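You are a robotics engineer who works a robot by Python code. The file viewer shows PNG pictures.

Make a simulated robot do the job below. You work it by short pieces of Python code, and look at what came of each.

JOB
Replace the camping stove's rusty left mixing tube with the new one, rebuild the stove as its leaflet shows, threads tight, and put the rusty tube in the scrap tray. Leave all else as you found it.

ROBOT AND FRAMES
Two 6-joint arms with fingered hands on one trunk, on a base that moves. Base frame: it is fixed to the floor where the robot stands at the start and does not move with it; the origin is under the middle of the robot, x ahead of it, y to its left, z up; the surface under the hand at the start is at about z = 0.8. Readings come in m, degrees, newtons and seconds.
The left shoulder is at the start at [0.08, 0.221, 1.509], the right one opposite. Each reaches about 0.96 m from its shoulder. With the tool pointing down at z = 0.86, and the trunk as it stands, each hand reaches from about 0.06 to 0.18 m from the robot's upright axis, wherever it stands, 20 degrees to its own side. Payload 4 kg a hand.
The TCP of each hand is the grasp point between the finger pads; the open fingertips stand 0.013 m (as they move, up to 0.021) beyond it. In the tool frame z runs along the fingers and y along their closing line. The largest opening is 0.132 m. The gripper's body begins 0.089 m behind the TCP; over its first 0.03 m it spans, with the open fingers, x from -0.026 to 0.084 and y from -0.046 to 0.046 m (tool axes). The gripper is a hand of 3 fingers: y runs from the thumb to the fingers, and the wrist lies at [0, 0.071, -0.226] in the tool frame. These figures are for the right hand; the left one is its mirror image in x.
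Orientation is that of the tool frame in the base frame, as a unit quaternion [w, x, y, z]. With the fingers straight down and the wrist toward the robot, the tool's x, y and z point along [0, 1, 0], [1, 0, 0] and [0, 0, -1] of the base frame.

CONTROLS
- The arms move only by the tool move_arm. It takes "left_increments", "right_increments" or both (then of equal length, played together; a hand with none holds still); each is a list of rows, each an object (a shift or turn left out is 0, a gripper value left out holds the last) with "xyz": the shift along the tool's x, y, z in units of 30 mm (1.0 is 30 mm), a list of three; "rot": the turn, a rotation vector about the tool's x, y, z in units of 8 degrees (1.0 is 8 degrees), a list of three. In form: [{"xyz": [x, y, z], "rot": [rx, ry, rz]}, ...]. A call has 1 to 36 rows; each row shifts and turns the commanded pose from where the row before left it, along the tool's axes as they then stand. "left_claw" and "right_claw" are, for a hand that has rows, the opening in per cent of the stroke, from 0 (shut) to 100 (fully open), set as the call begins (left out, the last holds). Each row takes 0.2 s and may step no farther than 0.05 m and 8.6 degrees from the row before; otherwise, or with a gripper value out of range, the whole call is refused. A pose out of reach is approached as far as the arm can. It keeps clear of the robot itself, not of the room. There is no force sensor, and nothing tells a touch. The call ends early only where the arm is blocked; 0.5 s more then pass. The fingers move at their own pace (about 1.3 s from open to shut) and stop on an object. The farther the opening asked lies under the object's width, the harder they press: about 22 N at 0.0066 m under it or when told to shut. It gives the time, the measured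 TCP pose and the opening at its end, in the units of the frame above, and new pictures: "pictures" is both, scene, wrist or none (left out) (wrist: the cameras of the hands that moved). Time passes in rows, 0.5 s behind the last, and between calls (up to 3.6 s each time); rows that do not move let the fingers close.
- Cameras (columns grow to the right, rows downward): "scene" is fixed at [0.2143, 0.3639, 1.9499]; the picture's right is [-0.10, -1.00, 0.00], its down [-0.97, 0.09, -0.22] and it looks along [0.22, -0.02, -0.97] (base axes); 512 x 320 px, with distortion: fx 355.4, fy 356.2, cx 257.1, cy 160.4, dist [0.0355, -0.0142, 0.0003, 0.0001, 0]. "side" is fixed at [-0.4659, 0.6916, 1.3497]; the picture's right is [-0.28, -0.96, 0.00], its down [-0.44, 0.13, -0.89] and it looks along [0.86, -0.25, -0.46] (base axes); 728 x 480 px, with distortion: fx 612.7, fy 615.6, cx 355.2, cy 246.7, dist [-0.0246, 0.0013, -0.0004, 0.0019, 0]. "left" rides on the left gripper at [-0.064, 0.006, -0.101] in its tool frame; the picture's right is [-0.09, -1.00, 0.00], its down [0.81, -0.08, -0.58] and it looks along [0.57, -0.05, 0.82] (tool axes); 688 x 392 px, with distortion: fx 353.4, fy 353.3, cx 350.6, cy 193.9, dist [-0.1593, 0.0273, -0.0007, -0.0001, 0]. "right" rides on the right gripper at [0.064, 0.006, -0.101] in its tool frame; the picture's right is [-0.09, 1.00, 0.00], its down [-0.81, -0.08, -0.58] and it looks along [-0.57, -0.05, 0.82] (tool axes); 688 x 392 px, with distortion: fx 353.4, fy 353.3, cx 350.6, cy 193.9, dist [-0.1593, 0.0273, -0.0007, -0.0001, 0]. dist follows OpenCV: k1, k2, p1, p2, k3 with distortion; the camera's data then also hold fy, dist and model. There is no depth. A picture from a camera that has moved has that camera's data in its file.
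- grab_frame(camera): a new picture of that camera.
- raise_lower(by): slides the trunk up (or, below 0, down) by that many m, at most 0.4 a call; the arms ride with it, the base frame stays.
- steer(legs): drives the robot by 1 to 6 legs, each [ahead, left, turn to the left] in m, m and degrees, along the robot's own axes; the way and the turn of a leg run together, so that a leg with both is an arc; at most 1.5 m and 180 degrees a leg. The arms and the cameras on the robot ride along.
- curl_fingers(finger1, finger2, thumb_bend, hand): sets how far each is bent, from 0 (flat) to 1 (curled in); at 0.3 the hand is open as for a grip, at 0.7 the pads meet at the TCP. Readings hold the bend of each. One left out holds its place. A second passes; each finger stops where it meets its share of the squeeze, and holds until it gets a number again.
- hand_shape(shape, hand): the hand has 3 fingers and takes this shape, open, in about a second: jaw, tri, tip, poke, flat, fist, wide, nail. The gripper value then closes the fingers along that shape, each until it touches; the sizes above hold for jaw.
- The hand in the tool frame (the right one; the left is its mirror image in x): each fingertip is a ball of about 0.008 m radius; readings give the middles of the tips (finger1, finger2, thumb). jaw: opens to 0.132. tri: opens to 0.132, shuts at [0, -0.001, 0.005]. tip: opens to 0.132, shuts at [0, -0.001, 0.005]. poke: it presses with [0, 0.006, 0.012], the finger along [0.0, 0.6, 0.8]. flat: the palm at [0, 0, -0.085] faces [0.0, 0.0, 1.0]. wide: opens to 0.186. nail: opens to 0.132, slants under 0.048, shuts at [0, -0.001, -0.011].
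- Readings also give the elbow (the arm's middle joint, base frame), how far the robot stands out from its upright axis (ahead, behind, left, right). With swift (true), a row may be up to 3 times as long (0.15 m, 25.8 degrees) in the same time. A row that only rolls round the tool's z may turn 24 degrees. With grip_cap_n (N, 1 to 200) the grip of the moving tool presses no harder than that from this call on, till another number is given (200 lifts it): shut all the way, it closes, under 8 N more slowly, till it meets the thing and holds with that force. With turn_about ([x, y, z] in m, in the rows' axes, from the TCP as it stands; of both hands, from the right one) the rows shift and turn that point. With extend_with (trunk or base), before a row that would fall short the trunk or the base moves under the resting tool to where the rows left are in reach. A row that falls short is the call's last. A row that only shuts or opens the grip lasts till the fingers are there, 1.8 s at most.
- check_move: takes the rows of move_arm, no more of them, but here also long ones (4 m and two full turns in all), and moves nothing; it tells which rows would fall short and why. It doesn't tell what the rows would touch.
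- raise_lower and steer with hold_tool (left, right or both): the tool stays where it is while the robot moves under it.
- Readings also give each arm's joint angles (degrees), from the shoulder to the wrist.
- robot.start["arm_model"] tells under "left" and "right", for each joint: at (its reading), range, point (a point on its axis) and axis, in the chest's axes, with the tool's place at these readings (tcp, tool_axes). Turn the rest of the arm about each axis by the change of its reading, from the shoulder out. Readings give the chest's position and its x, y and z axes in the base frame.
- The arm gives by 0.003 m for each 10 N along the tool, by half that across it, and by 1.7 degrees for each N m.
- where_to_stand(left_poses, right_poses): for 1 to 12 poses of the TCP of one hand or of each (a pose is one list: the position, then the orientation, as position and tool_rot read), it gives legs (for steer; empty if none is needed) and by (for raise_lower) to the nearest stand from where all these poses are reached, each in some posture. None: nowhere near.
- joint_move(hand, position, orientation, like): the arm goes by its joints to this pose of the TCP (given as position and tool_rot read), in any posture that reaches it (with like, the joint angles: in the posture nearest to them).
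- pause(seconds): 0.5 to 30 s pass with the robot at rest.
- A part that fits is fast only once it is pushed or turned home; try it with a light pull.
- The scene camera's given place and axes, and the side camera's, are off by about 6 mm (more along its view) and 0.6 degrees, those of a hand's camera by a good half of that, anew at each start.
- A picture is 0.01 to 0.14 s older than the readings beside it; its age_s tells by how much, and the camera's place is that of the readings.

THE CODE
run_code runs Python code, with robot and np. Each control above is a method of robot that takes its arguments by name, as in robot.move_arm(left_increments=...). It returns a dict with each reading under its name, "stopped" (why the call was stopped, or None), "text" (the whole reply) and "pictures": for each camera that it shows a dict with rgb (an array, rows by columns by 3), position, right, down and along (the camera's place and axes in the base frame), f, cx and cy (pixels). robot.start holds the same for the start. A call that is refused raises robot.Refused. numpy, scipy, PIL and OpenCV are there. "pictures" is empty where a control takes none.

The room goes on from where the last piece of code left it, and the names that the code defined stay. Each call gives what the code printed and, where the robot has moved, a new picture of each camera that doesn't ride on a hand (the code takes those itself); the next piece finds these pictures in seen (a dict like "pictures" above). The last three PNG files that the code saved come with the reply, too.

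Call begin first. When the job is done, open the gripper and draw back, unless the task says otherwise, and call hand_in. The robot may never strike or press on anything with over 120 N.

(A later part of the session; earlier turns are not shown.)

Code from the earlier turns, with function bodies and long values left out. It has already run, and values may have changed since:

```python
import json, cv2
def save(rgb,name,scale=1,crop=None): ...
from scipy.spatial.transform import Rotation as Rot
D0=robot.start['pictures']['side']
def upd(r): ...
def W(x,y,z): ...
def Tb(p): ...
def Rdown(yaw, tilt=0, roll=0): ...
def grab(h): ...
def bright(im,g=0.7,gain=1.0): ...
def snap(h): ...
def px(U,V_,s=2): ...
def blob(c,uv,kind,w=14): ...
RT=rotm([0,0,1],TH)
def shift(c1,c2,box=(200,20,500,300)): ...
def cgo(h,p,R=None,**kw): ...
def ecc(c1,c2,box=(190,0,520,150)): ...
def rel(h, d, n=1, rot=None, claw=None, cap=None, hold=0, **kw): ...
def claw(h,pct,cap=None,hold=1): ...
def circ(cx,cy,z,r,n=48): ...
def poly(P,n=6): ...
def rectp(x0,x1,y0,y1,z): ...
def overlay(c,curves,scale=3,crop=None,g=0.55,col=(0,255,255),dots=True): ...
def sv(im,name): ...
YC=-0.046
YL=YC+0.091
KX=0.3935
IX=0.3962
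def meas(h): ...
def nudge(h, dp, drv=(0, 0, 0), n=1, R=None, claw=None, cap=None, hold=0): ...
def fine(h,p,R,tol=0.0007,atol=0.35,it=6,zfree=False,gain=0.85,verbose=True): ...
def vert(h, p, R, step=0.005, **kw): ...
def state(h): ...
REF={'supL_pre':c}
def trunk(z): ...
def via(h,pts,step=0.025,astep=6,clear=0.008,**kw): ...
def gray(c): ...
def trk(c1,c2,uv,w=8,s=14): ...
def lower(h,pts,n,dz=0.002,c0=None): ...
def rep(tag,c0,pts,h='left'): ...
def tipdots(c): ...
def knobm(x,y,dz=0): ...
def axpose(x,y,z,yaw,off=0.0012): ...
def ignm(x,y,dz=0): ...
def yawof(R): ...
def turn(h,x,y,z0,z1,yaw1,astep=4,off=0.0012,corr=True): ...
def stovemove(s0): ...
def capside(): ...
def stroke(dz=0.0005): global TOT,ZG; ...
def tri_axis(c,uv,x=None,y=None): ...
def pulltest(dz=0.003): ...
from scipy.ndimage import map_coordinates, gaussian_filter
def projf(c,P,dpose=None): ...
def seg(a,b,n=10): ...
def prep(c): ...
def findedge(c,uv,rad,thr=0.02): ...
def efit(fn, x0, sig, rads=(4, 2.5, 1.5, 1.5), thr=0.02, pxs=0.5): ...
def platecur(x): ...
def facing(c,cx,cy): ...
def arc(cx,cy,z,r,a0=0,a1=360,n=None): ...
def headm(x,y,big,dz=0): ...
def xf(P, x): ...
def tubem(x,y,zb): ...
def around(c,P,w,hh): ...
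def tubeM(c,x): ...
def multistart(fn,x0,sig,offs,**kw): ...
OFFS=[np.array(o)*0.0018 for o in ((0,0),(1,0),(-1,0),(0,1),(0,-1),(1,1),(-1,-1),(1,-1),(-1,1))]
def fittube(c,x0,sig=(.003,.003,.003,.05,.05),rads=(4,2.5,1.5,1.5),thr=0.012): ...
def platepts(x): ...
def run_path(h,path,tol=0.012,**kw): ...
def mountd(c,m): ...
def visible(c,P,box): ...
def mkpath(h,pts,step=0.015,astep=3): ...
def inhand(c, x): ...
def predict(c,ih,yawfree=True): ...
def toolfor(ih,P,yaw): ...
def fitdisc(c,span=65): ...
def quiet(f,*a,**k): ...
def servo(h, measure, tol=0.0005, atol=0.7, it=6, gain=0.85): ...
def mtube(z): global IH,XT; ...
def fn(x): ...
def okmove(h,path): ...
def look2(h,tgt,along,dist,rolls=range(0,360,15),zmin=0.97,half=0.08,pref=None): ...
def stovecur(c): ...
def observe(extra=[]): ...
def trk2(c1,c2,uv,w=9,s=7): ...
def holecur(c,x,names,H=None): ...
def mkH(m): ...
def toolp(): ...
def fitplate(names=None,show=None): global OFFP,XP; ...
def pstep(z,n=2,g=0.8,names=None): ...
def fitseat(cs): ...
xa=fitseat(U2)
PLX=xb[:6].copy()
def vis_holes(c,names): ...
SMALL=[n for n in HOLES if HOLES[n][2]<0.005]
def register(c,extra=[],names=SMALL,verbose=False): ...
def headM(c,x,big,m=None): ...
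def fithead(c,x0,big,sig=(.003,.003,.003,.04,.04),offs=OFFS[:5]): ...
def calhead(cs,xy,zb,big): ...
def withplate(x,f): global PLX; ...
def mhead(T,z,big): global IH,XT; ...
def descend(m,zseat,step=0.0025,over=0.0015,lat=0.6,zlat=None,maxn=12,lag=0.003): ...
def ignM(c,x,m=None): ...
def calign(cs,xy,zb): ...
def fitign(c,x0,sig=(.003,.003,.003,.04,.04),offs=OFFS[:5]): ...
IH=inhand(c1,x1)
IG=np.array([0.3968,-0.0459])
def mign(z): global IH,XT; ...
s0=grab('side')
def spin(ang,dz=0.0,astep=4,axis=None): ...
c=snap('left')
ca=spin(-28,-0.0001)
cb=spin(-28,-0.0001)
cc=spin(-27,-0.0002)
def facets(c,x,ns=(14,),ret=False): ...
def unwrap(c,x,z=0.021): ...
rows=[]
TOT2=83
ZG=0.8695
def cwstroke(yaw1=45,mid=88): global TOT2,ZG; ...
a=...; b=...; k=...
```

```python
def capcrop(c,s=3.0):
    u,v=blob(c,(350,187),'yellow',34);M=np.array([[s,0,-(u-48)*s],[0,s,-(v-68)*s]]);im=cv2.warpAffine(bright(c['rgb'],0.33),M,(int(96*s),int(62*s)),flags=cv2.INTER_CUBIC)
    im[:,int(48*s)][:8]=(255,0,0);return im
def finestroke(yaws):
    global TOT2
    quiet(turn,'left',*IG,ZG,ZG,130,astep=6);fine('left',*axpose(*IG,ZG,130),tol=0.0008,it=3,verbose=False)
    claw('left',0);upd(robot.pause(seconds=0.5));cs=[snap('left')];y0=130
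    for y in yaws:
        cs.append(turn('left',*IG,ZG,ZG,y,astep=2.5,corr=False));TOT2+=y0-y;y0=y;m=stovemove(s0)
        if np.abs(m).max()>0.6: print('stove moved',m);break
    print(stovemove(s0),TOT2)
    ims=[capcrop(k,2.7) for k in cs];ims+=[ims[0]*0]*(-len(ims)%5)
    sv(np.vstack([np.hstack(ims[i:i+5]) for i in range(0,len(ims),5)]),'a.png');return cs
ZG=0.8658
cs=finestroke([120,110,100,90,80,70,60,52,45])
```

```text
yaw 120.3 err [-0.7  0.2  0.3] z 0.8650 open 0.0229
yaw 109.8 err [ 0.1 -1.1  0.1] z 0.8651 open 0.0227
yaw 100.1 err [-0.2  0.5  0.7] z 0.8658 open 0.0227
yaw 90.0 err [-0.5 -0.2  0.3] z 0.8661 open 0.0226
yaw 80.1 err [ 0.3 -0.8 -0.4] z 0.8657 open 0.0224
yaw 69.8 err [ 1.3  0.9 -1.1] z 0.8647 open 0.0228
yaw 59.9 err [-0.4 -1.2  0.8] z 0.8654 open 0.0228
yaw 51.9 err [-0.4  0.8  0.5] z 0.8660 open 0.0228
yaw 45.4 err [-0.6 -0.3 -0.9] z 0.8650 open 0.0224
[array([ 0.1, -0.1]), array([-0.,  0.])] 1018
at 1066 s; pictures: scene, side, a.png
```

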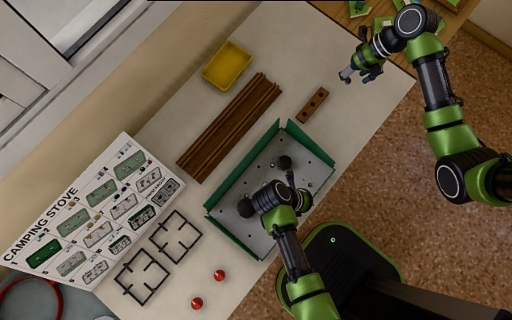

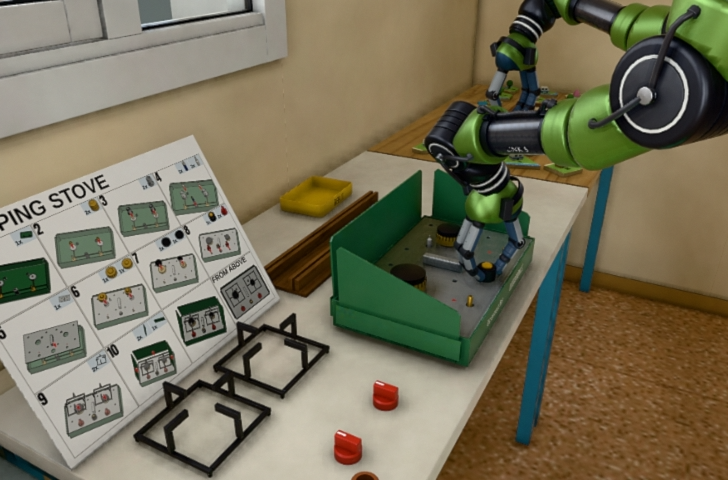

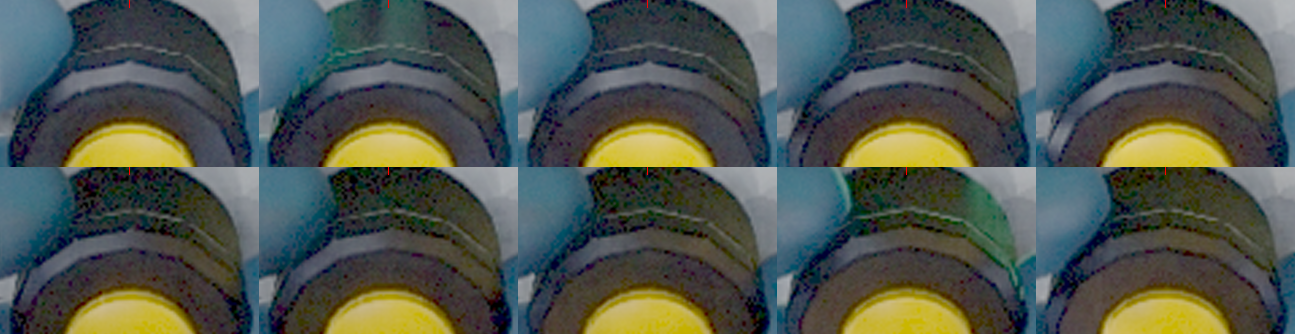

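```python
claw('left',31);print('after',TOT2,'side',capside())
cs=finestroke([120,110,100,90,80,70,60,52,45])
```

```text
after 1018 side [486.69 264.8 ]
yaw 120.2 err [-0.8 -1.2 -1. ] z 0.8651 open 0.024
yaw 109.7 err [1.  0.7 0.3] z 0.8654 open 0.0233
yaw 100.2 err [-0.1 -0.1 -0.2] z 0.8652 open 0.023
yaw 90.3 err [-0.3 -1.1  0.5] z 0.8656 open 0.0229
yaw 80.0 err [ 0.4  0.4 -0.5] z 0.8652 open 0.023
yaw 69.7 err [-0.4  1.  -0.1] z 0.8651 open 0.023
yaw 60.1 err [-0.2  0.1  0.8] z 0.8659 open 0.023
yaw 52.0 err [-0.3 -0.1 -0.4] z 0.8655 open 0.023
yaw 45.2 err [ 0.2 -0.7 -0. ] z 0.8654 open 0.023
[array([ 0. , -0.1]), array([-0.,  0.])] 1103
at 1088 s; pictures: scene, side, a.png
```

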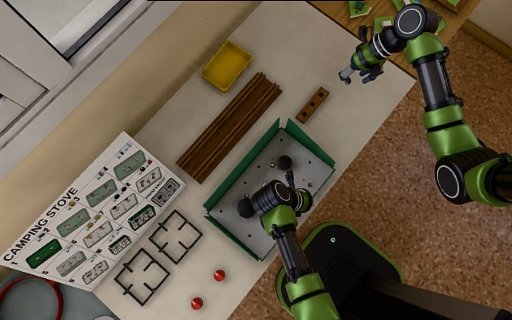

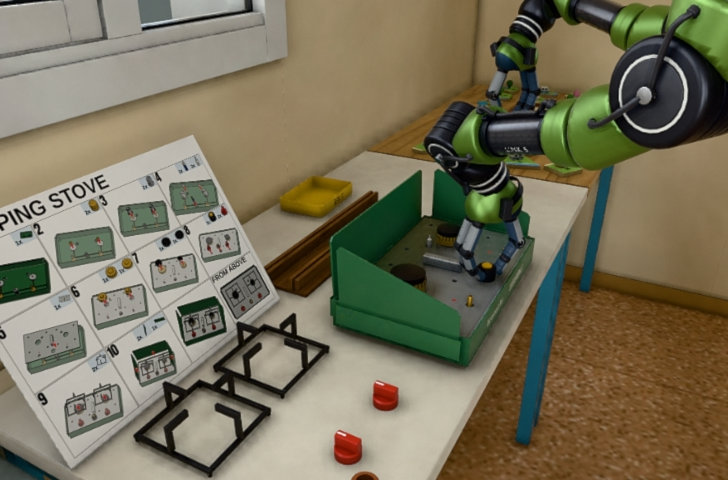

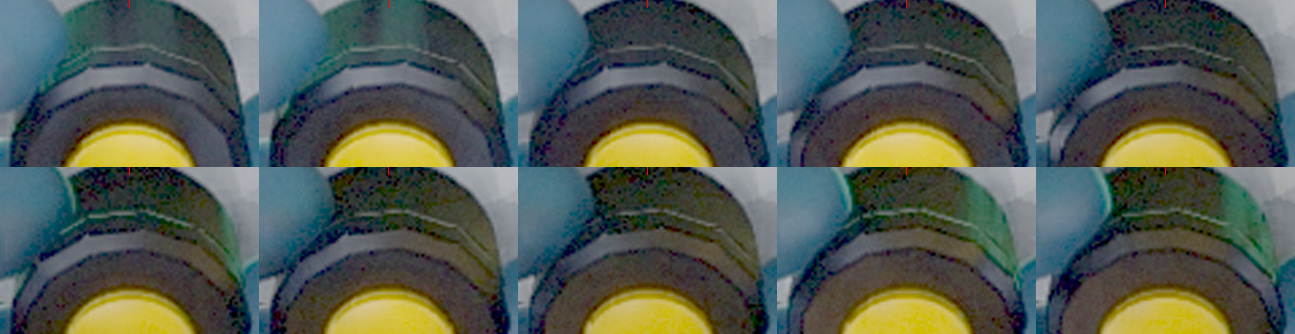

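```python
claw('left',31);print('after',TOT2,'side',capside())
cs=finestroke([120,110,100,90,80,70,60,52,45])
```

```text
after 1103 side [486.72 264.94]
yaw 119.8 err [ 0.7  0.5 -1.2] z 0.8649 open 0.0246
yaw 110.4 err [-0.3  0.4  1.1] z 0.8660 open 0.0246
yaw 99.8 err [-0.1 -0.3 -0.6] z 0.8654 open 0.0243
yaw 90.2 err [-0.2  1.  -0.5] z 0.8650 open 0.0245
yaw 80.1 err [ 0.4 -0.9 -0.1] z 0.8648 open 0.0246
yaw 70.2 err [0.3 1.  0.4] z 0.8653 open 0.0245
yaw 59.9 err [-0.8 -1.2 -0.1] z 0.8652 open 0.0243
yaw 52.1 err [-0.2 -0.1  0. ] z 0.8652 open 0.0243
yaw 45.2 err [-0.1  0.5 -0.3] z 0.8649 open 0.0241
[array([ 0.1, -0.1]), array([-0.,  0.])] 1188
at 1108 s; pictures: scene, side, a.png
```

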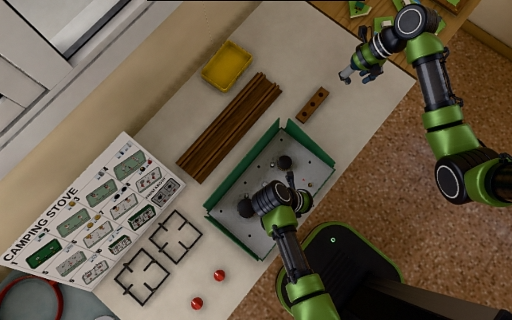

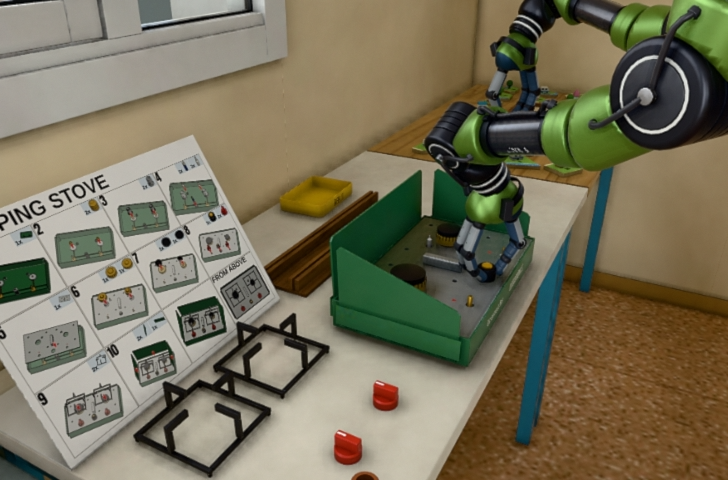

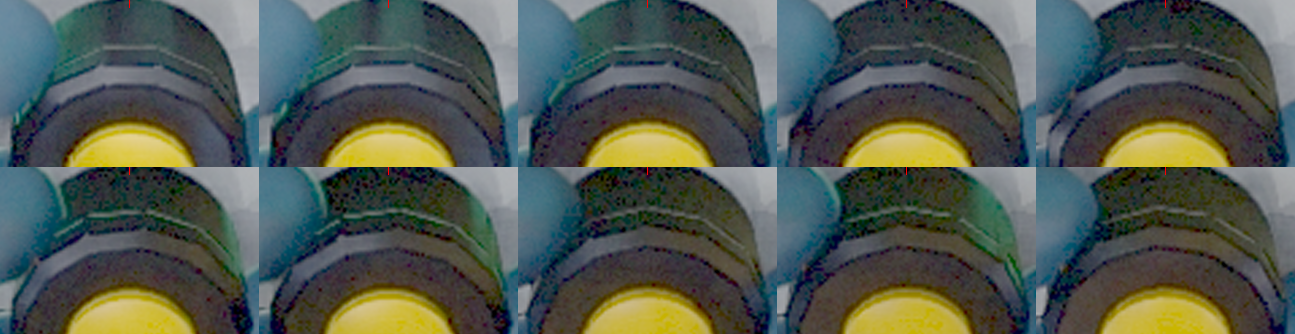

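```python
claw('left',31);print('after',TOT2,'side',capside())
cs=finestroke([122,114,106,98,90,82,74,66,58])
```

```text
after 1188 side [486.53 264.95]
yaw 122.8 err [-0.3 -0.3 -0.4] z 0.8651 open 0.0234
yaw 114.2 err [ 0.9 -1.  -0.3] z 0.8648 open 0.0234
yaw 106.0 err [-2.   0.2 -0.3] z 0.8645 open 0.0234
yaw 97.9 err [-0.6 -0.2  0. ] z 0.8645 open 0.0234
yaw 90.2 err [ 0.2 -0.5  0.6] z 0.8651 open 0.0232
yaw 82.2 err [-1.2  1.4 -0.1] z 0.8650 open 0.0232
yaw 73.5 err [-1.3  1.  -0.1] z 0.8648 open 0.022
yaw 66.2 err [-1.1  1.  -0.7] z 0.8641 open 0.0219
yaw 58.2 err [-1.1  0.3 -0.5] z 0.8636 open 0.0214
[array([-0.1, -0.1]), array([-0.,  0.])] 1260
at 1128 s; pictures: scene, side, a.png
```

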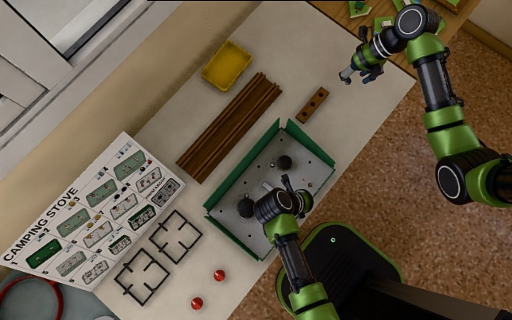

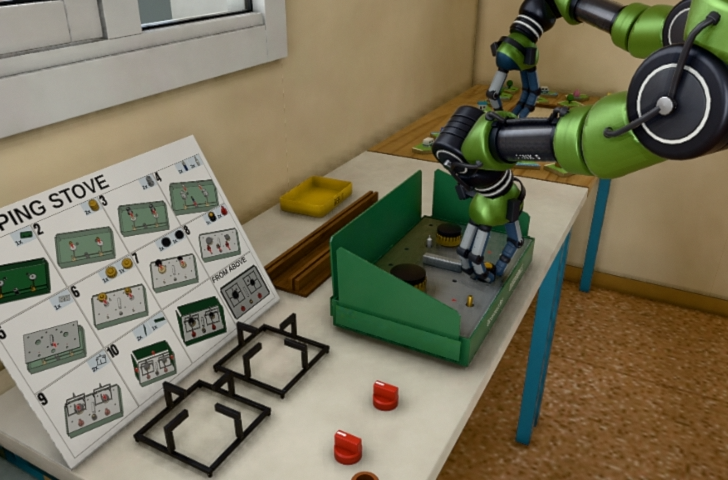

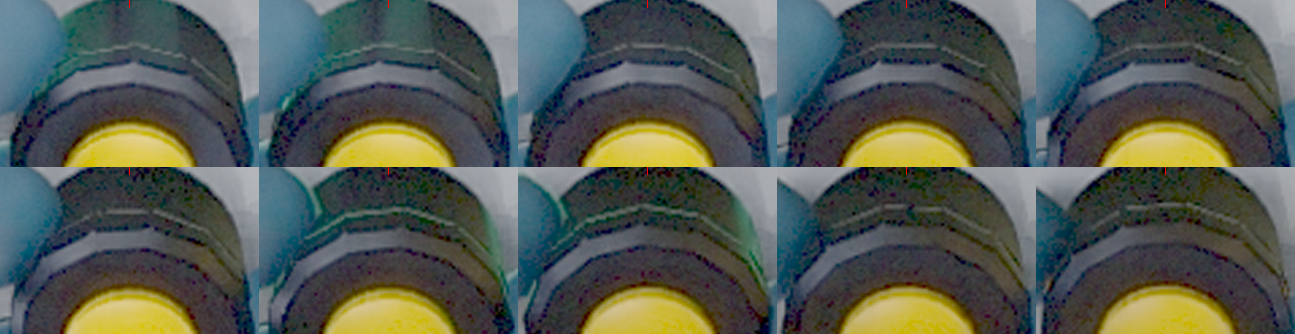

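```python
claw('left',31);quiet(turn,'left',*IG,ZG,ZG,45,astep=6);fine('left',*axpose(*IG,0.8655,45),tol=0.0009,it=3,verbose=False);print('side',capside(),capside())
cA=snap('left')
vert('left',*axpose(*IG,0.90,45));via('left',[axpose(IX,YC,0.92,90)]);cB=fine('left',*axpose(IX,YC,0.92,90),tol=0.001);print('side free',capside(),capside(),'start',np.round(blob(D0,(486,265),'yellow',9),2))
register(cB,verbose=True);x=fitign(cB,[*IG,0.85])
for k in (REF['knobL_pre'],):
    k=withplate(xa,lambda:register(dict(k),verbose=True));fitign(k,[*IG,0.85])
sv(np.hstack([overlay(k,[],5,around(k,[*IG,0.865],62,68),g=0.4) for k in (REF['ign_pre'],cA)]),'a.png')
s=grab('side');sv(np.hstack([overlay(k,[],12,(465,245,510,290),g=0.6) for k in (D0,s)]),'b.png')
```

```text
side [486.64 265.06] [486.62 265.05]
left fine it 1 at [ 0.3955 -0.0469  0.9204] err mm [-0.7  0.3  0.4] deg [-0.05 -0.04  0.28] q [-31.5  -1.5  87.7  36.2 -66.4 113.9]
side free [486.38 265.03] [486.39 265.03] start [486.47 264.82]
(['Rfi', 'Rfo'], array([-0.3,  0.1,  0.1]), 0.98)
cap bottom [ 0.3964 -0.045   0.8488] tilt [-0.  -0.2] {'n': 70, 'of': 70, 'rms': 0.1} rel tcp mm [  1.3   1.8 -71.8]
(['Lfi', 'Rfi'], array([ 0. ,  0.8, -0.6]), 0.48)
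cap bottom [ 0.397  -0.0453  0.8494] tilt [-0.2  0.1] {'n': 70, 'of': 70, 'rms': 0.25} rel tcp mm [  4.1 -91.3 -27.7]
at 1135 s; pictures: scene, side, a.png, b.png
```

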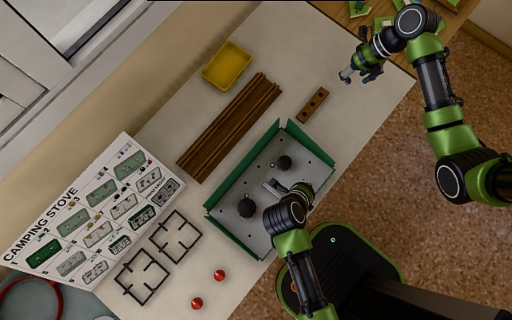

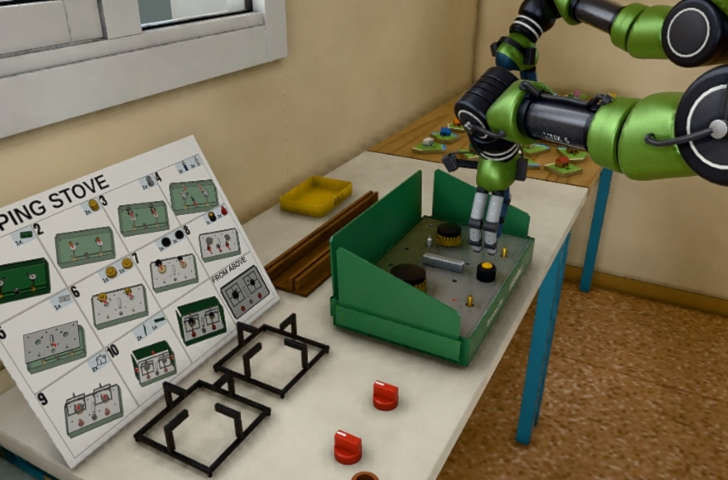

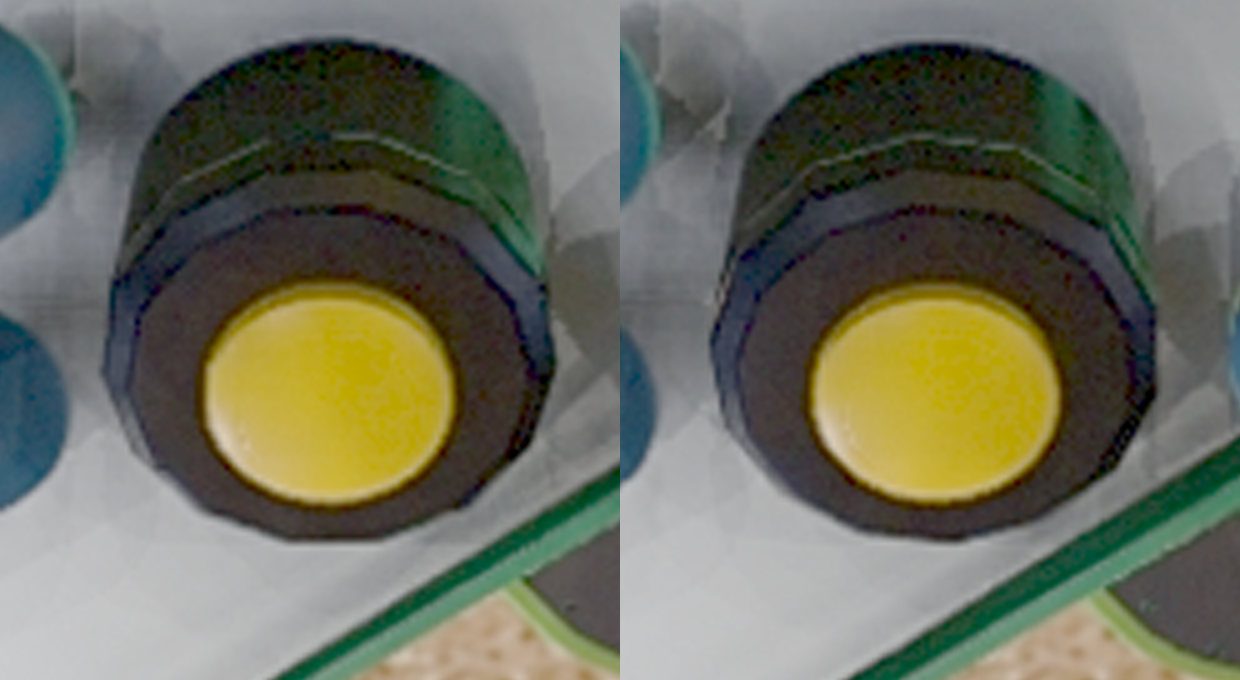

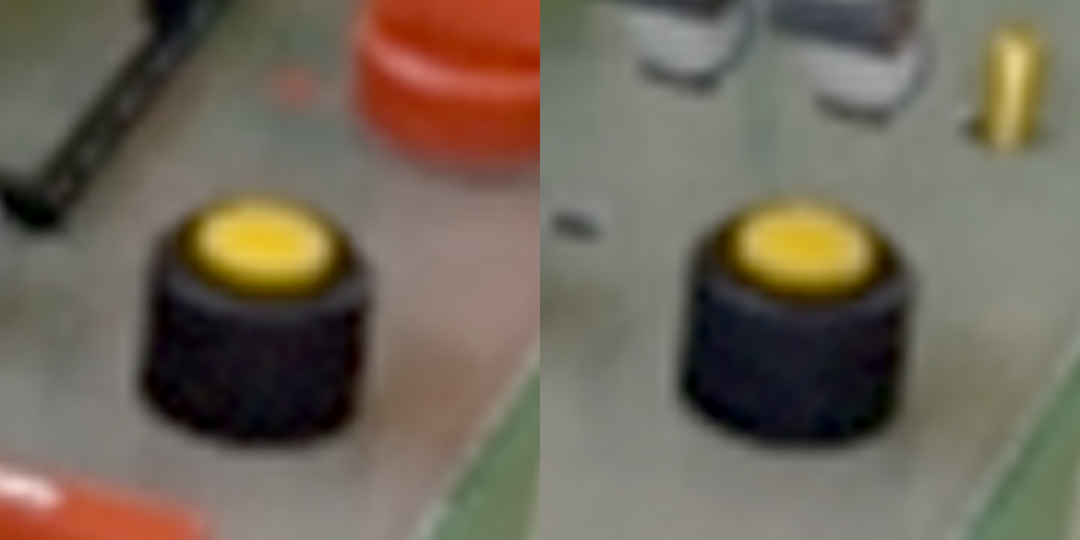

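```python
KM=[0.0165,0.029,0.0155,0.0052,0.002,0.0125,0.0014]
def knobM(c,x,m=None):
    rb,zt,hl,hw,w0,w1,ww=m if m is not None else KM;a=facing(c,x[0],x[1])-np.degrees(x[5])
    L=[arc(0,0,0,rb,a-45,a+55,18),seg([-hl,-0.0035,zt],[-hl,0.0035,zt],8),seg([w0+0.001,ww,zt],[w1-0.001,ww,zt],10),seg([w0+0.001,-ww,zt],[w1-0.001,-ww,zt],10),
       seg([w0,-0.0006,zt],[w0,0.0006,zt],3),seg([w1,-0.0006,zt],[w1,0.0006,zt],3),seg([-hl+0.0015,hw,zt],[-hl+0.007,hw,zt],6),seg([-hl+0.0015,-hw,zt],[-hl+0.007,-hw,zt],6)]
    return [xf(P,x) for P in L]
def calknob(cs,xy,zb):
    def fn(x): return [(c,P,x[10+6*i:16+6*i]) for i,c in enumerate(cs) for P in knobM(c,np.r_[x[0],x[1],zb,0,0,x[2]],x[3:10])]
    x,info=multistart(fn,np.r_[xy,0,KM,np.zeros(6*len(cs))],[.002,.002,.05,.0005,.001,.001,.0005,.001,.001,.0003]+([.0005]*3+[.002]*3)*len(cs),OFFS[:5],rads=(3,2,1.3,1.3),thr=0.012);print(x[:10],info);return x
def fitknob(c,x0,sig=(.003,.003,.003,.04,.04,.05),offs=OFFS[:5]):
    x,info=multistart(lambda x:[(c,P,None) for P in knobM(c,x)],np.r_[x0,0,0,0][:6],sig,offs,rads=(3,2,1.3,1.3),thr=0.012)
    print('knob bottom',x[:3],'rot',np.degrees(x[3:]).round(1),info,'rel tcp mm',((x[:3]-Tb(c['ftp']))*1000).round(1));return x
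claw('left',22);R=Rdown(90);KL=np.array([0.435,0.25])
via('left',[(W(KX,YL,0.965),R),(W(0.42,0.25,0.965),R),(W(*KL,0.87),R)],step=0.03);ca=fine('left',W(*KL,0.862),R,tol=0.001)
XH=calknob([ca,REF['knobL_park']],KL,0.801);KM=list(XH[3:10]);KL=XH[:2].copy()
xk=fitknob(ca,[*KL,0.801]);kk=dict(REF['knobL_park']);xk2=fitknob(kk,[*KL,0.801])
ims=[overlay(ca,knobM(ca,xk),4,around(ca,[*KL,0.815],50,65)),overlay(kk,knobM(kk,xk2),4,around(kk,[*KL,0.815],50,65))]
SEATK={}
for n,y in (('knobL',0.0445),('knobR',-0.1368)):
    k=withplate(xa,lambda:register(dict(REF[n+'_pre']),verbose=True));SEATK[n]=fitknob(k,[0.3932,y,0.851])
ims.append(overlay(k,knobM(k,SEATK[n]),4,around(k,[0.3932,y,0.865],50,65)));sv(np.hstack(ims),'a.png')
```

```text
left fine it 2 at [0.4353 0.2502 0.8625] err mm [0.3 0.2 0.5] deg [-0.04  0.11  0.13] q [ 17.    0.2  75.8  38.4 -89.1  69.1]
[0.4355 0.2491 0.0009 0.0169 0.028  0.0151 0.0058 0.0025 0.0138 0.0013] {'n': 128, 'of': 128, 'rms': 0.13}
knob bottom [0.4355 0.2488 0.8014] rot [0.1 0.2 0.2] {'n': 64, 'of': 64, 'rms': 0.13} rel tcp mm [  0.2  -1.3 -61.1]
knob bottom [0.4355 0.2493 0.8007] rot [ 0.  -0.1 -0.1] {'n': 64, 'of': 64, 'rms': 0.13} rel tcp mm [  0.6  -0.8 -26.1]
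(['Lfi', 'Rfi'], array([ 0. ,  0.8, -0.6]), 0.48)
knob bottom [0.3939 0.0455 0.8539] rot [ 0.   0.3 -0.6] {'n': 64, 'of': 64, 'rms': 0.16} rel tcp mm [  0.9  -0.5 -23.3]
(['Rfo'], array([-1.1,  0.4,  0.1]), 0.5)
knob bottom [ 0.3932 -0.1353  0.8541] rot [-0.1  0.4 -0.4] {'n': 64, 'of': 64, 'rms': 0.13} rel tcp mm [  1.    1.8 -22.9]
at 1141 s; pictures: scene, side, a.png
```

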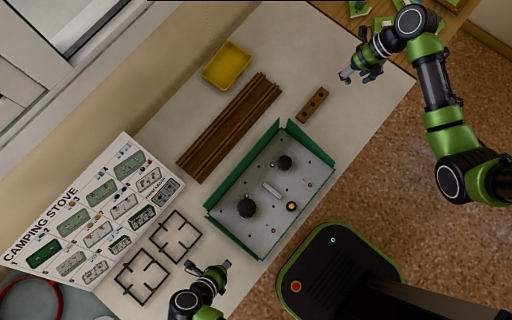

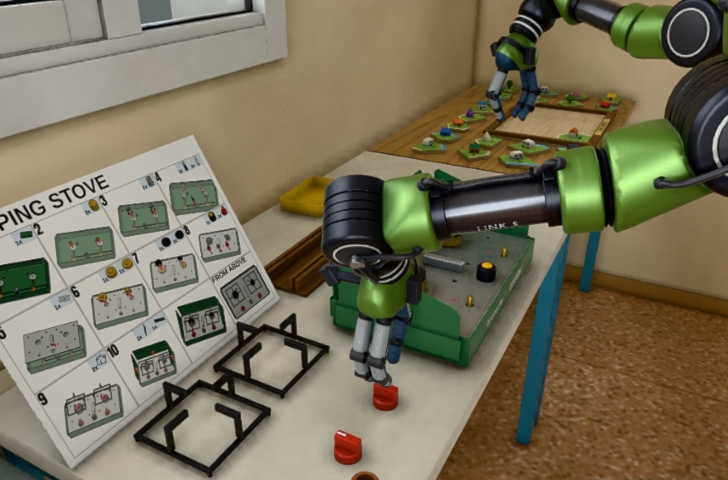

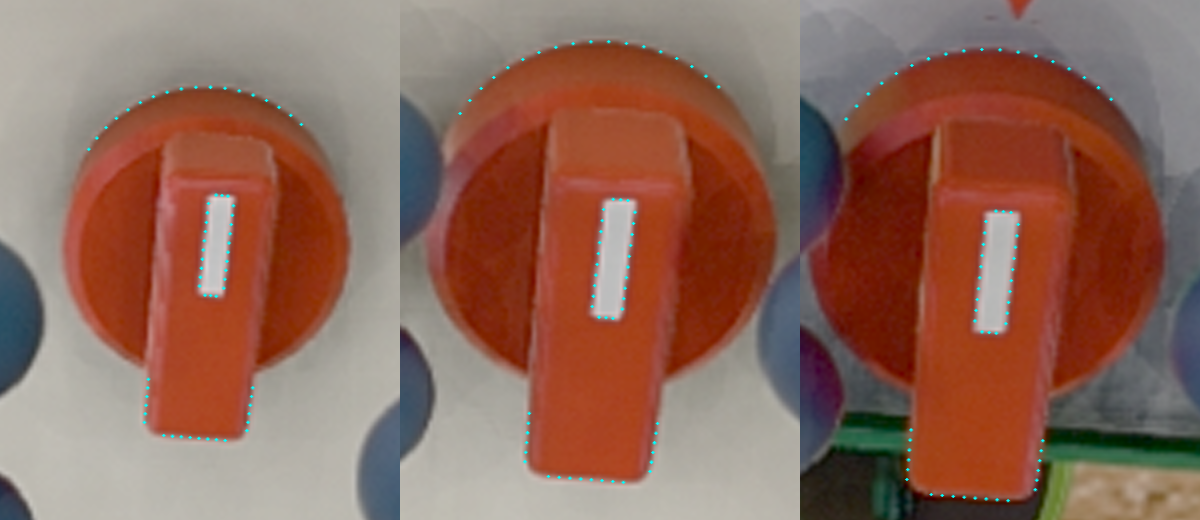

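```python
def pickknob(xy,yaw=0):
    R=Rdown(90+yaw)
    vert('left',W(*xy,0.827),R);c=fine('left',W(*xy,0.8252),R,tol=0.0007,it=4);x=fitknob(c,[*xy,0.801,0,0,np.radians(yaw)])
    claw('left',0);upd(robot.pause(seconds=0.5));state('left');c0=snap('left');x=fitknob(c0,x);ih=inhand(c0,x)
    nudge('left',(0,0,0.02),n=5);c1=snap('left');x=fitknob(c1,predict(c1,ih,False));return inhand(c1,x)
def tool6(ih,P,rv=(0,0,0)):
    R=RT@Rot.from_rotvec(rv).as_matrix()@ih[1].T;return W(*P)-R@ih[0],R
def mknob(T,z):
    def m(c):
        global IH,XT
        register(c);x=quiet(fitknob,c,predict(c,IH,False));IH=inhand(c,x);XT=x;print('   ',c['reg'],end='')
        return x[:3],np.r_[T[:2]-x[:2],z-x[2]],np.degrees(np.array([0,0,-0.004])-x[3:6])
    return m
IH=pickknob(KL);SL=np.array([0.3937,0.0452])
via('left',[(W(0.43,0.248,0.96),Rdown(90)),(W(0.40,0.06,0.96),Rdown(90)),tool6(IH,[*SL,0.915])],step=0.02);ch=snap('left');register(ch)
via('left',[tool6(IH,[*SL,0.88])],step=0.012)
c=servo('left',mknob(SL,0.879),tol=0.001,it=2)
nudge('left',(0,0,0.869-XT[2]),n=4);c=servo('left',mknob(SL,0.8685),tol=0.0005,it=5)
sv(np.hstack([overlay(ch,[circ(*SL,0.8635,0.004,12),circ(*SL,0.85,0.004,12)]+holecur(ch,PLX,['Lstem']),5,around(ch,[*SL,0.86],45,60)),overlay(c,knobM(c,XT)+holecur(c,PLX,SMALL),2,(170,0,560,300))]),'a.png')
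```

```text
left fine it 4 at [0.4351 0.2494 0.8252] err mm [-0.5  0.3 -0. ] deg [ 0.48  0.04 -0.2 ] q [ 16.5   2.6  66.4  38.2 -83.1  64.9]
knob bottom [0.4356 0.2492 0.8011] rot [ 0.1 -0.1  0. ] {'n': 64, 'of': 64, 'rms': 0.08} rel tcp mm [  0.5  -0.2 -24.1]
left open 0.0118 bend [0.65, 0.66, 0.68] tips [[-0.0115, 0.0158, 0.0047], [0.0119, 0.016, 0.0052], [0.0007, -0.012, 0.0038]] tcp [0.4357 0.249  0.8272]
knob bottom [0.4356 0.2518 0.8015] rot [ 0.3 -0.  -1.1] {'n': 63, 'of': 64, 'rms': 0.12} rel tcp mm [ -0.1   2.9 -25.6]
knob bottom [0.4342 0.2511 0.8211] rot [-0.3  0.9 -1.4] {'n': 62, 'of': 64, 'rms': 0.11} rel tcp mm [ -0.5   2.2 -25.2]
    (['Lfi', 'Rfi'], array([-1.4,  1.6, -0.4]), 0.66)  servo 0 part [0.3926 0.0458 0.8819] err mm [ 1.1 -0.6 -2.9] deg [ 1.9 -0.3 -1.3]
    (['Lfi', 'Rfi'], array([-0.3,  0.9, -0.4]), 0.53)  servo 1 part [0.3946 0.0449 0.8783] err mm [-0.9  0.3  0.7] deg [ 0.3  0.1 -0. ]
    (['Lfi', 'Rfi'], array([-0.8,  0.1, -0.1]), 0.67)  servo 0 part [0.3941 0.0449 0.8702] err mm [-0.4  0.3 -1.7] deg [0.4 0.1 0.1]
    (['Lfi', 'Rfi'], array([-0.7,  0.6, -0.2]), 0.77)  servo 1 part [0.3934 0.0452 0.8684] err mm [0.3 0.  0.1] deg [0.4 0.2 0.2]
at 1157 s; pictures: scene, side, a.png
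```

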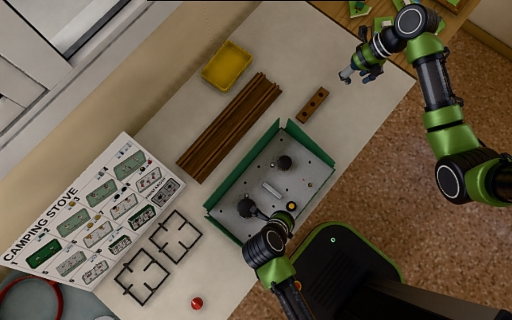

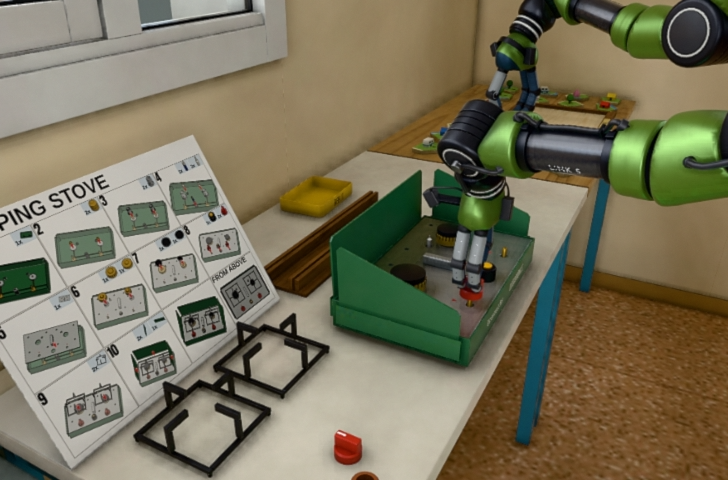

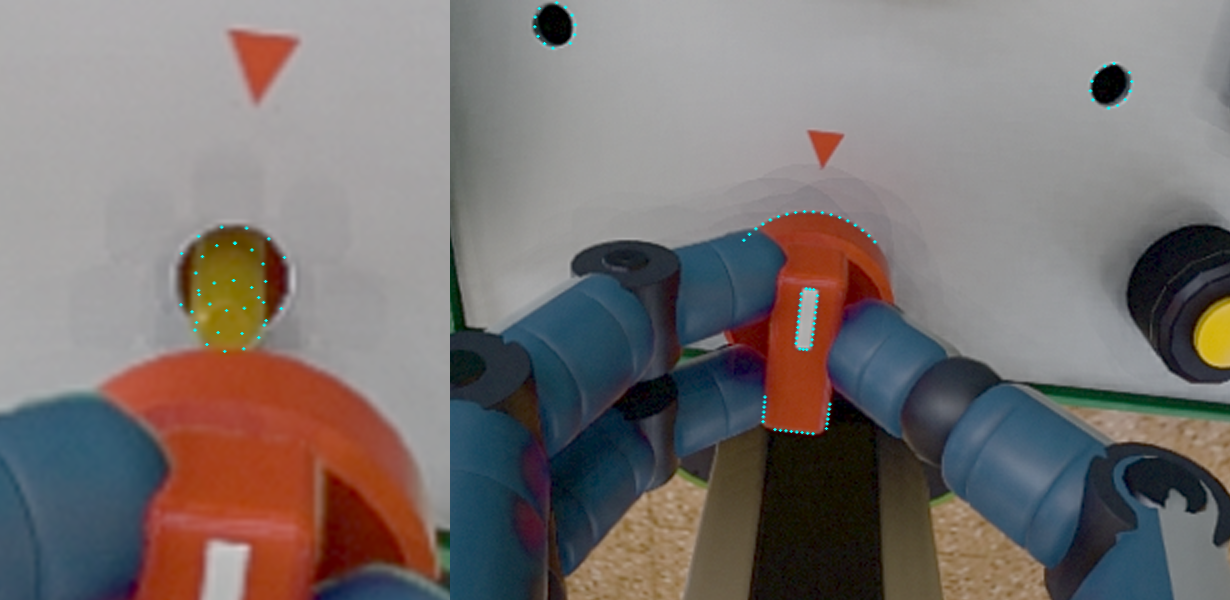

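```python
s0=grab('side')
c=descend(mknob(SL,0.854),0.854,step=0.002,zlat=0.862,over=0.005,lag=0.006);print(stovemove(s0))
s=grab('side')
sv(np.hstack([overlay(k,[],2,(220,40,500,260)) for k in (REF['knobL_grip'],c)]),'a.png')
```

```text
(['Lfi', 'Rfi'], array([-0.9,  0.6, -0. ]), 0.65) cmd 0.8664 part [0.3932 0.0452 0.8656] err [ 0.5 -0. ] [-0.5 -0.5 -0.3] open 0.0106
    (['Lfi', 'Rfi'], array([-0.5,  1.1,  0.2]), 0.7) cmd 0.8644 part [0.3936 0.0452 0.8642] err [ 0.1 -0. ] [-0.5 -0.5 -0.3] open 0.0106
    (['Lfi', 'Rfi'], array([-0.4,  1.1, -0.1]), 0.63) cmd 0.8624 part [0.3935 0.0452 0.8611] err [0.2 0. ] [-0.6 -0.5 -0.2] open 0.0106
    (['Lfi', 'Rfi'], array([-0.2,  1.4,  0.1]), 0.72) cmd 0.8604 part [0.3935 0.0457 0.8597] err [ 0.2 -0.5] [-0.6 -0.5 -0.2] open 0.0106
    (['Lfi', 'Rfi'], array([-0.9,  1.5, -0.2]), 0.64) cmd 0.8584 part [0.3933 0.0461 0.8582] err [ 0.4 -0.9] [-0.5 -0.6 -0.4] open 0.0106
    (['Lfi', 'Rfi'], array([-0.9,  0.7, -0.2]), 0.66) cmd 0.8564 part [0.3937 0.0462 0.8565] err [-0. -1.] [-0.6 -0.6 -0.5] open 0.0106
    (['Lfi', 'Rfi'], array([-0.6,  1.5, -0.2]), 0.64) cmd 0.8544 part [0.3941 0.0462 0.8551] err [-0.4 -1. ] [-0.6 -0.6 -0.5] open 0.0106
    (['Lfi', 'Rfi'], array([-0.2,  1. , -0.5]), 0.65) cmd 0.8524 part [0.3938 0.0457 0.8532] err [-0.1 -0.5] [-0.4 -0.2 -0.5] open 0.0107
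    (['Lfi', 'Rfi'], array([-1. ,  0.8, -1.2]), 0.65) cmd 0.8504 part [0.3935 0.0453 0.8532] err [ 0.2 -0.1] [-0.1 -0.5 -0.8] open 0.0109
    (['Lfi', 'Rfi'], array([-0.8,  1. , -0.8]), 0.65) cmd 0.8490 part [0.3937 0.0456 0.8536] err [-0.  -0.4] [-0.4 -0.4 -0.6] open 0.011
[array([ 0., -0.]), array([-0.,  0.])]
at 1163 s; pictures: scene, side, a.png
```

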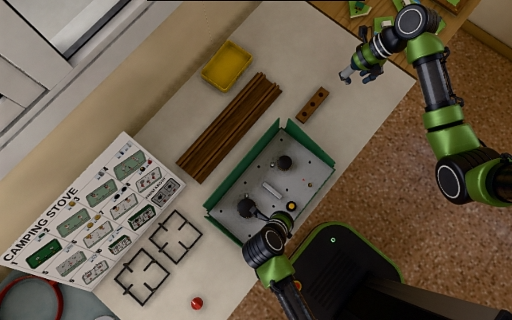

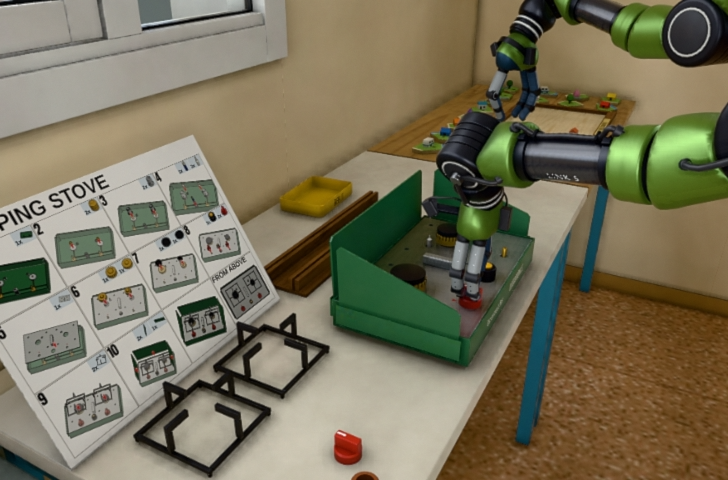

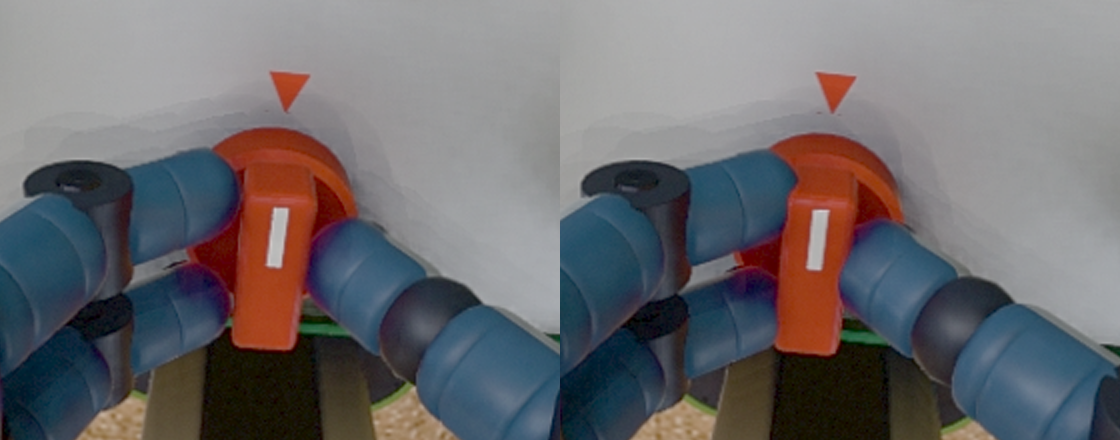

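```python
def knobpull(T):
    m=mknob(T,0.854)
    for d in (0.0045,0.001,0.001,0.001):
        nudge('left',(0,0,d));c=snap('left');o,e,a=quiet(m,c);print(' up',d,'knob z %.4f'%o[2],'tcp z %.4f'%c['ftp'][2])
    nudge('left',(0,0,-0.0075),n=4);c=snap('left');o,e,a=quiet(m,c);print(' pressed','knob z %.4f'%o[2],'tcp z %.4f'%c['ftp'][2])
    nudge('left',(0,0,0.004),n=2);claw('left',22);nudge('left',(0,0,0.002));c=snap('left');register(c);x=fitknob(c,XT);return c
c=knobpull(SL)
nudge('left',(0,0,0.04),n=5);R=Rdown(90);KR=np.array([0.4345,0.3495])
via('left',[(W(KX,YL,0.965),R),(W(0.42,0.25,0.965),R),(W(*KR,0.91),R),(W(*KR,0.87),R)],step=0.03);ca=fine('left',W(*KR,0.862),R,tol=0.001);x=fitknob(ca,[*KR,0.801]);KR=x[:2].copy()
IH=pickknob(KR,np.degrees(x[5]));SR=np.array([0.3932,-0.1358])
via('left',[(W(0.43,0.34,0.92),R),(W(0.42,0.25,0.96),R),(W(0.40,0.06,0.96),R),(W(0.395,-0.1,0.955),R),tool6(IH,[*SR,0.915])],step=0.02);ch=snap('left');register(ch,verbose=True)
sv(np.hstack([overlay(c,[],5,around(c,[*SL,0.87],50,60)),overlay(ch,[circ(*SR,0.8635,0.004,12),circ(*SR,0.85,0.004,12)]+holecur(ch,PLX,['Rstem']),5,around(ch,[*SR,0.86],45,60))]),'a.png')
```

```text
up 0.0045 knob z 0.8538 tcp z 0.8779
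 up 0.001 knob z 0.8537 tcp z 0.8780
 up 0.001 knob z 0.8547 tcp z 0.8792
 up 0.001 knob z 0.8547 tcp z 0.8792
 pressed knob z 0.8534 tcp z 0.8775
knob bottom [0.3937 0.0457 0.8539] rot [ 0.2  0.3 -0.3] {'n': 64, 'of': 64, 'rms': 0.12} rel tcp mm [ -0.3   2.3 -24.1]
left fine it 2 at [0.4349 0.3497 0.8626] err mm [0.4 0.2 0.6] deg [0.03 0.01 0.07] q [ 30.7   6.3  68.5  34.2 -96.   57.6]
knob bottom [0.4359 0.3521 0.802 ] rot [ 0.1  0.1 -1.1] {'n': 64, 'of': 64, 'rms': 0.1} rel tcp mm [  1.    2.4 -60.7]
left fine it 4 at [0.4358 0.3522 0.8266] err mm [-0.2  0.1  1.4] deg [-0.15  0.33  0.16] q [ 30.9  10.4  56.5  33.6 -90.2  52.5]
knob bottom [0.4344 0.3513 0.8022] rot [ 0.2  0.2 -1.6] {'n': 64, 'of': 64, 'rms': 0.12} rel tcp mm [ -1.4  -0.9 -24.4]
left open 0.0102 bend [0.68, 0.68, 0.66] tips [[-0.012, 0.0107, 0.0053], [0.0119, 0.0111, 0.0055], [-0.0004, -0.0151, 0.004]] tcp [0.436  0.352  0.8274]
knob bottom [0.4347 0.3506 0.801 ] rot [ 0.2 -0.1 -3.1] {'n': 61, 'of': 64, 'rms': 0.14} rel tcp mm [ -1.7  -1.2 -25.7]
knob bottom [0.435  0.3507 0.82  ] rot [-0.6 -1.2 -1.2] {'n': 61, 'of': 64, 'rms': 0.14} rel tcp mm [ -1.4  -1.3 -25.6]
(['Rfo'], array([-0.4,  0.5,  0.1]), 1.26)
at 1191 s; pictures: scene, side, a.png
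```

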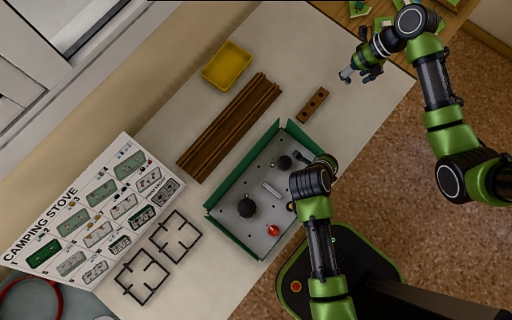

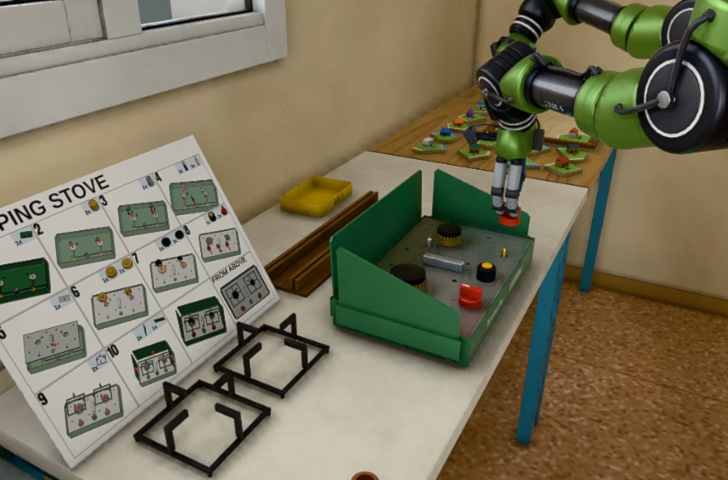

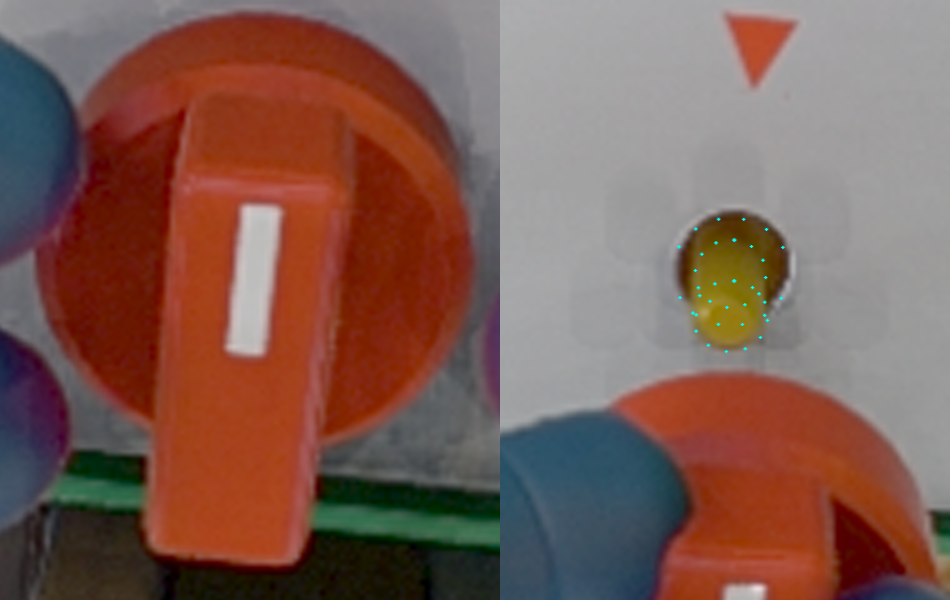

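```python
SR=np.array([0.3934,-0.1356])
via('left',[tool6(IH,[*SR,0.88])],step=0.012)
c=servo('left',mknob(SR,0.879),tol=0.001,it=2)
nudge('left',(0,0,0.869-XT[2]),n=4);c=servo('left',mknob(SR,0.8685),tol=0.0005,it=5)
assert np.abs(XT[:2]-SR).max()<0.001
s0=grab('side')
c=descend(mknob(SR,0.854),0.854,step=0.002,zlat=0.862,over=0.005,lag=0.0055);print(stovemove(s0))
sv(np.hstack([overlay(k,[],2,(220,40,500,260)) for k in (REF['knobR_grip'],c)]),'a.png')
```

```text
(['Rfo'], array([-0.9,  0. ,  0.2]), 0.72)  servo 0 part [ 0.394  -0.1343  0.8804] err mm [-0.6 -1.3 -1.4] deg [-0.  -0.5 -1.2]
    (['Rfo'], array([-0. ,  0.9,  0.1]), 0.94)  servo 1 part [ 0.3937 -0.1356  0.8792] err mm [-0.3  0.  -0.2] deg [ 0.1 -0.2 -0.4]
    (['Rfo'], array([-0.1, -0.1,  0.3]), 0.92)  servo 0 part [ 0.3928 -0.1358  0.8691] err mm [ 0.6  0.2 -0.6] deg [ 0.5 -0.3 -0. ]
    (['Rfo'], array([-0.1, -0.2,  0.4]), 0.79)  servo 1 part [ 0.3933 -0.1354  0.8691] err mm [ 0.1 -0.2 -0.6] deg [-0.3 -0.3 -0. ]
    (['Rfo'], array([-1.3, -0.1,  0.4]), 0.91) cmd 0.8671 part [ 0.3931 -0.1352  0.8669] err [ 0.3 -0.4] [-0.3 -0.4  0. ] open 0.0102
    (['Rfo'], array([-0.4,  0.1,  0.3]), 0.84) cmd 0.8651 part [ 0.3934 -0.1352  0.8632] err [ 0.  -0.4] [-0.3 -0.3 -0.1] open 0.0102
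    (['Rfo'], array([-1.1,  0.5, -0. ]), 0.97) cmd 0.8631 part [ 0.3935 -0.1363  0.8622] err [-0.1  0.7] [-0.4 -0.3 -0. ] open 0.0102
    (['Rfo'], array([-0.7,  0.1,  0.3]), 0.81) cmd 0.8611 part [ 0.3933 -0.1351  0.862 ] err [ 0.1 -0.5] [-0.3 -0.3 -0.1] open 0.0102
    (['Rfo'], array([-0.8,  1.3,  0.1]), 0.76) cmd 0.8591 part [ 0.393  -0.1349  0.8592] err [ 0.4 -0.7] [-0.4 -0.4 -0.3] open 0.0102
    (['Rfo'], array([ 0.3,  0.9, -0. ]), 0.63) cmd 0.8571 part [ 0.3926 -0.1348  0.8572] err [ 0.8 -0.8] [-0.4 -0.3 -0.2] open 0.0102
    (['Rfo'], array([-0.7,  0.3,  0.2]), 0.73) cmd 0.8551 part [ 0.3926 -0.1349  0.8558] err [ 0.8 -0.7] [-0.4 -0.2 -0.2] open 0.0102
    (['Rfo'], array([-0.3,  0.7,  0.1]), 0.62) cmd 0.8531 part [ 0.3927 -0.1343  0.8538] err [ 0.7 -1.3] [-0.6 -0.3 -0.2] open 0.0101
    (['Lfi', 'Rfo'], array([-1.5,  0.8, -1.1]), 0.57) cmd 0.8511 part [ 0.3927 -0.135   0.8523] err [ 0.7 -0.6] [-0.2 -0.2 -0.2] open 0.0102
    (['Rfo'], array([-0.2,  0.9,  0.1]), 0.65) cmd 0.8491 part [ 0.3931 -0.1349  0.8539] err [ 0.3 -0.7] [-0.2 -0.2 -0.2] open 0.0102
    (['Rfo'], array([-0.2,  0.8,  0.1]), 0.58) cmd 0.8490 part [ 0.3931 -0.135   0.8539] err [ 0.3 -0.6] [-0.2 -0.2 -0.1] open 0.0103
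[array([0.1, 0.1]), array([-0.,  0.])]
at 1202 s; pictures: scene, side, a.png
```

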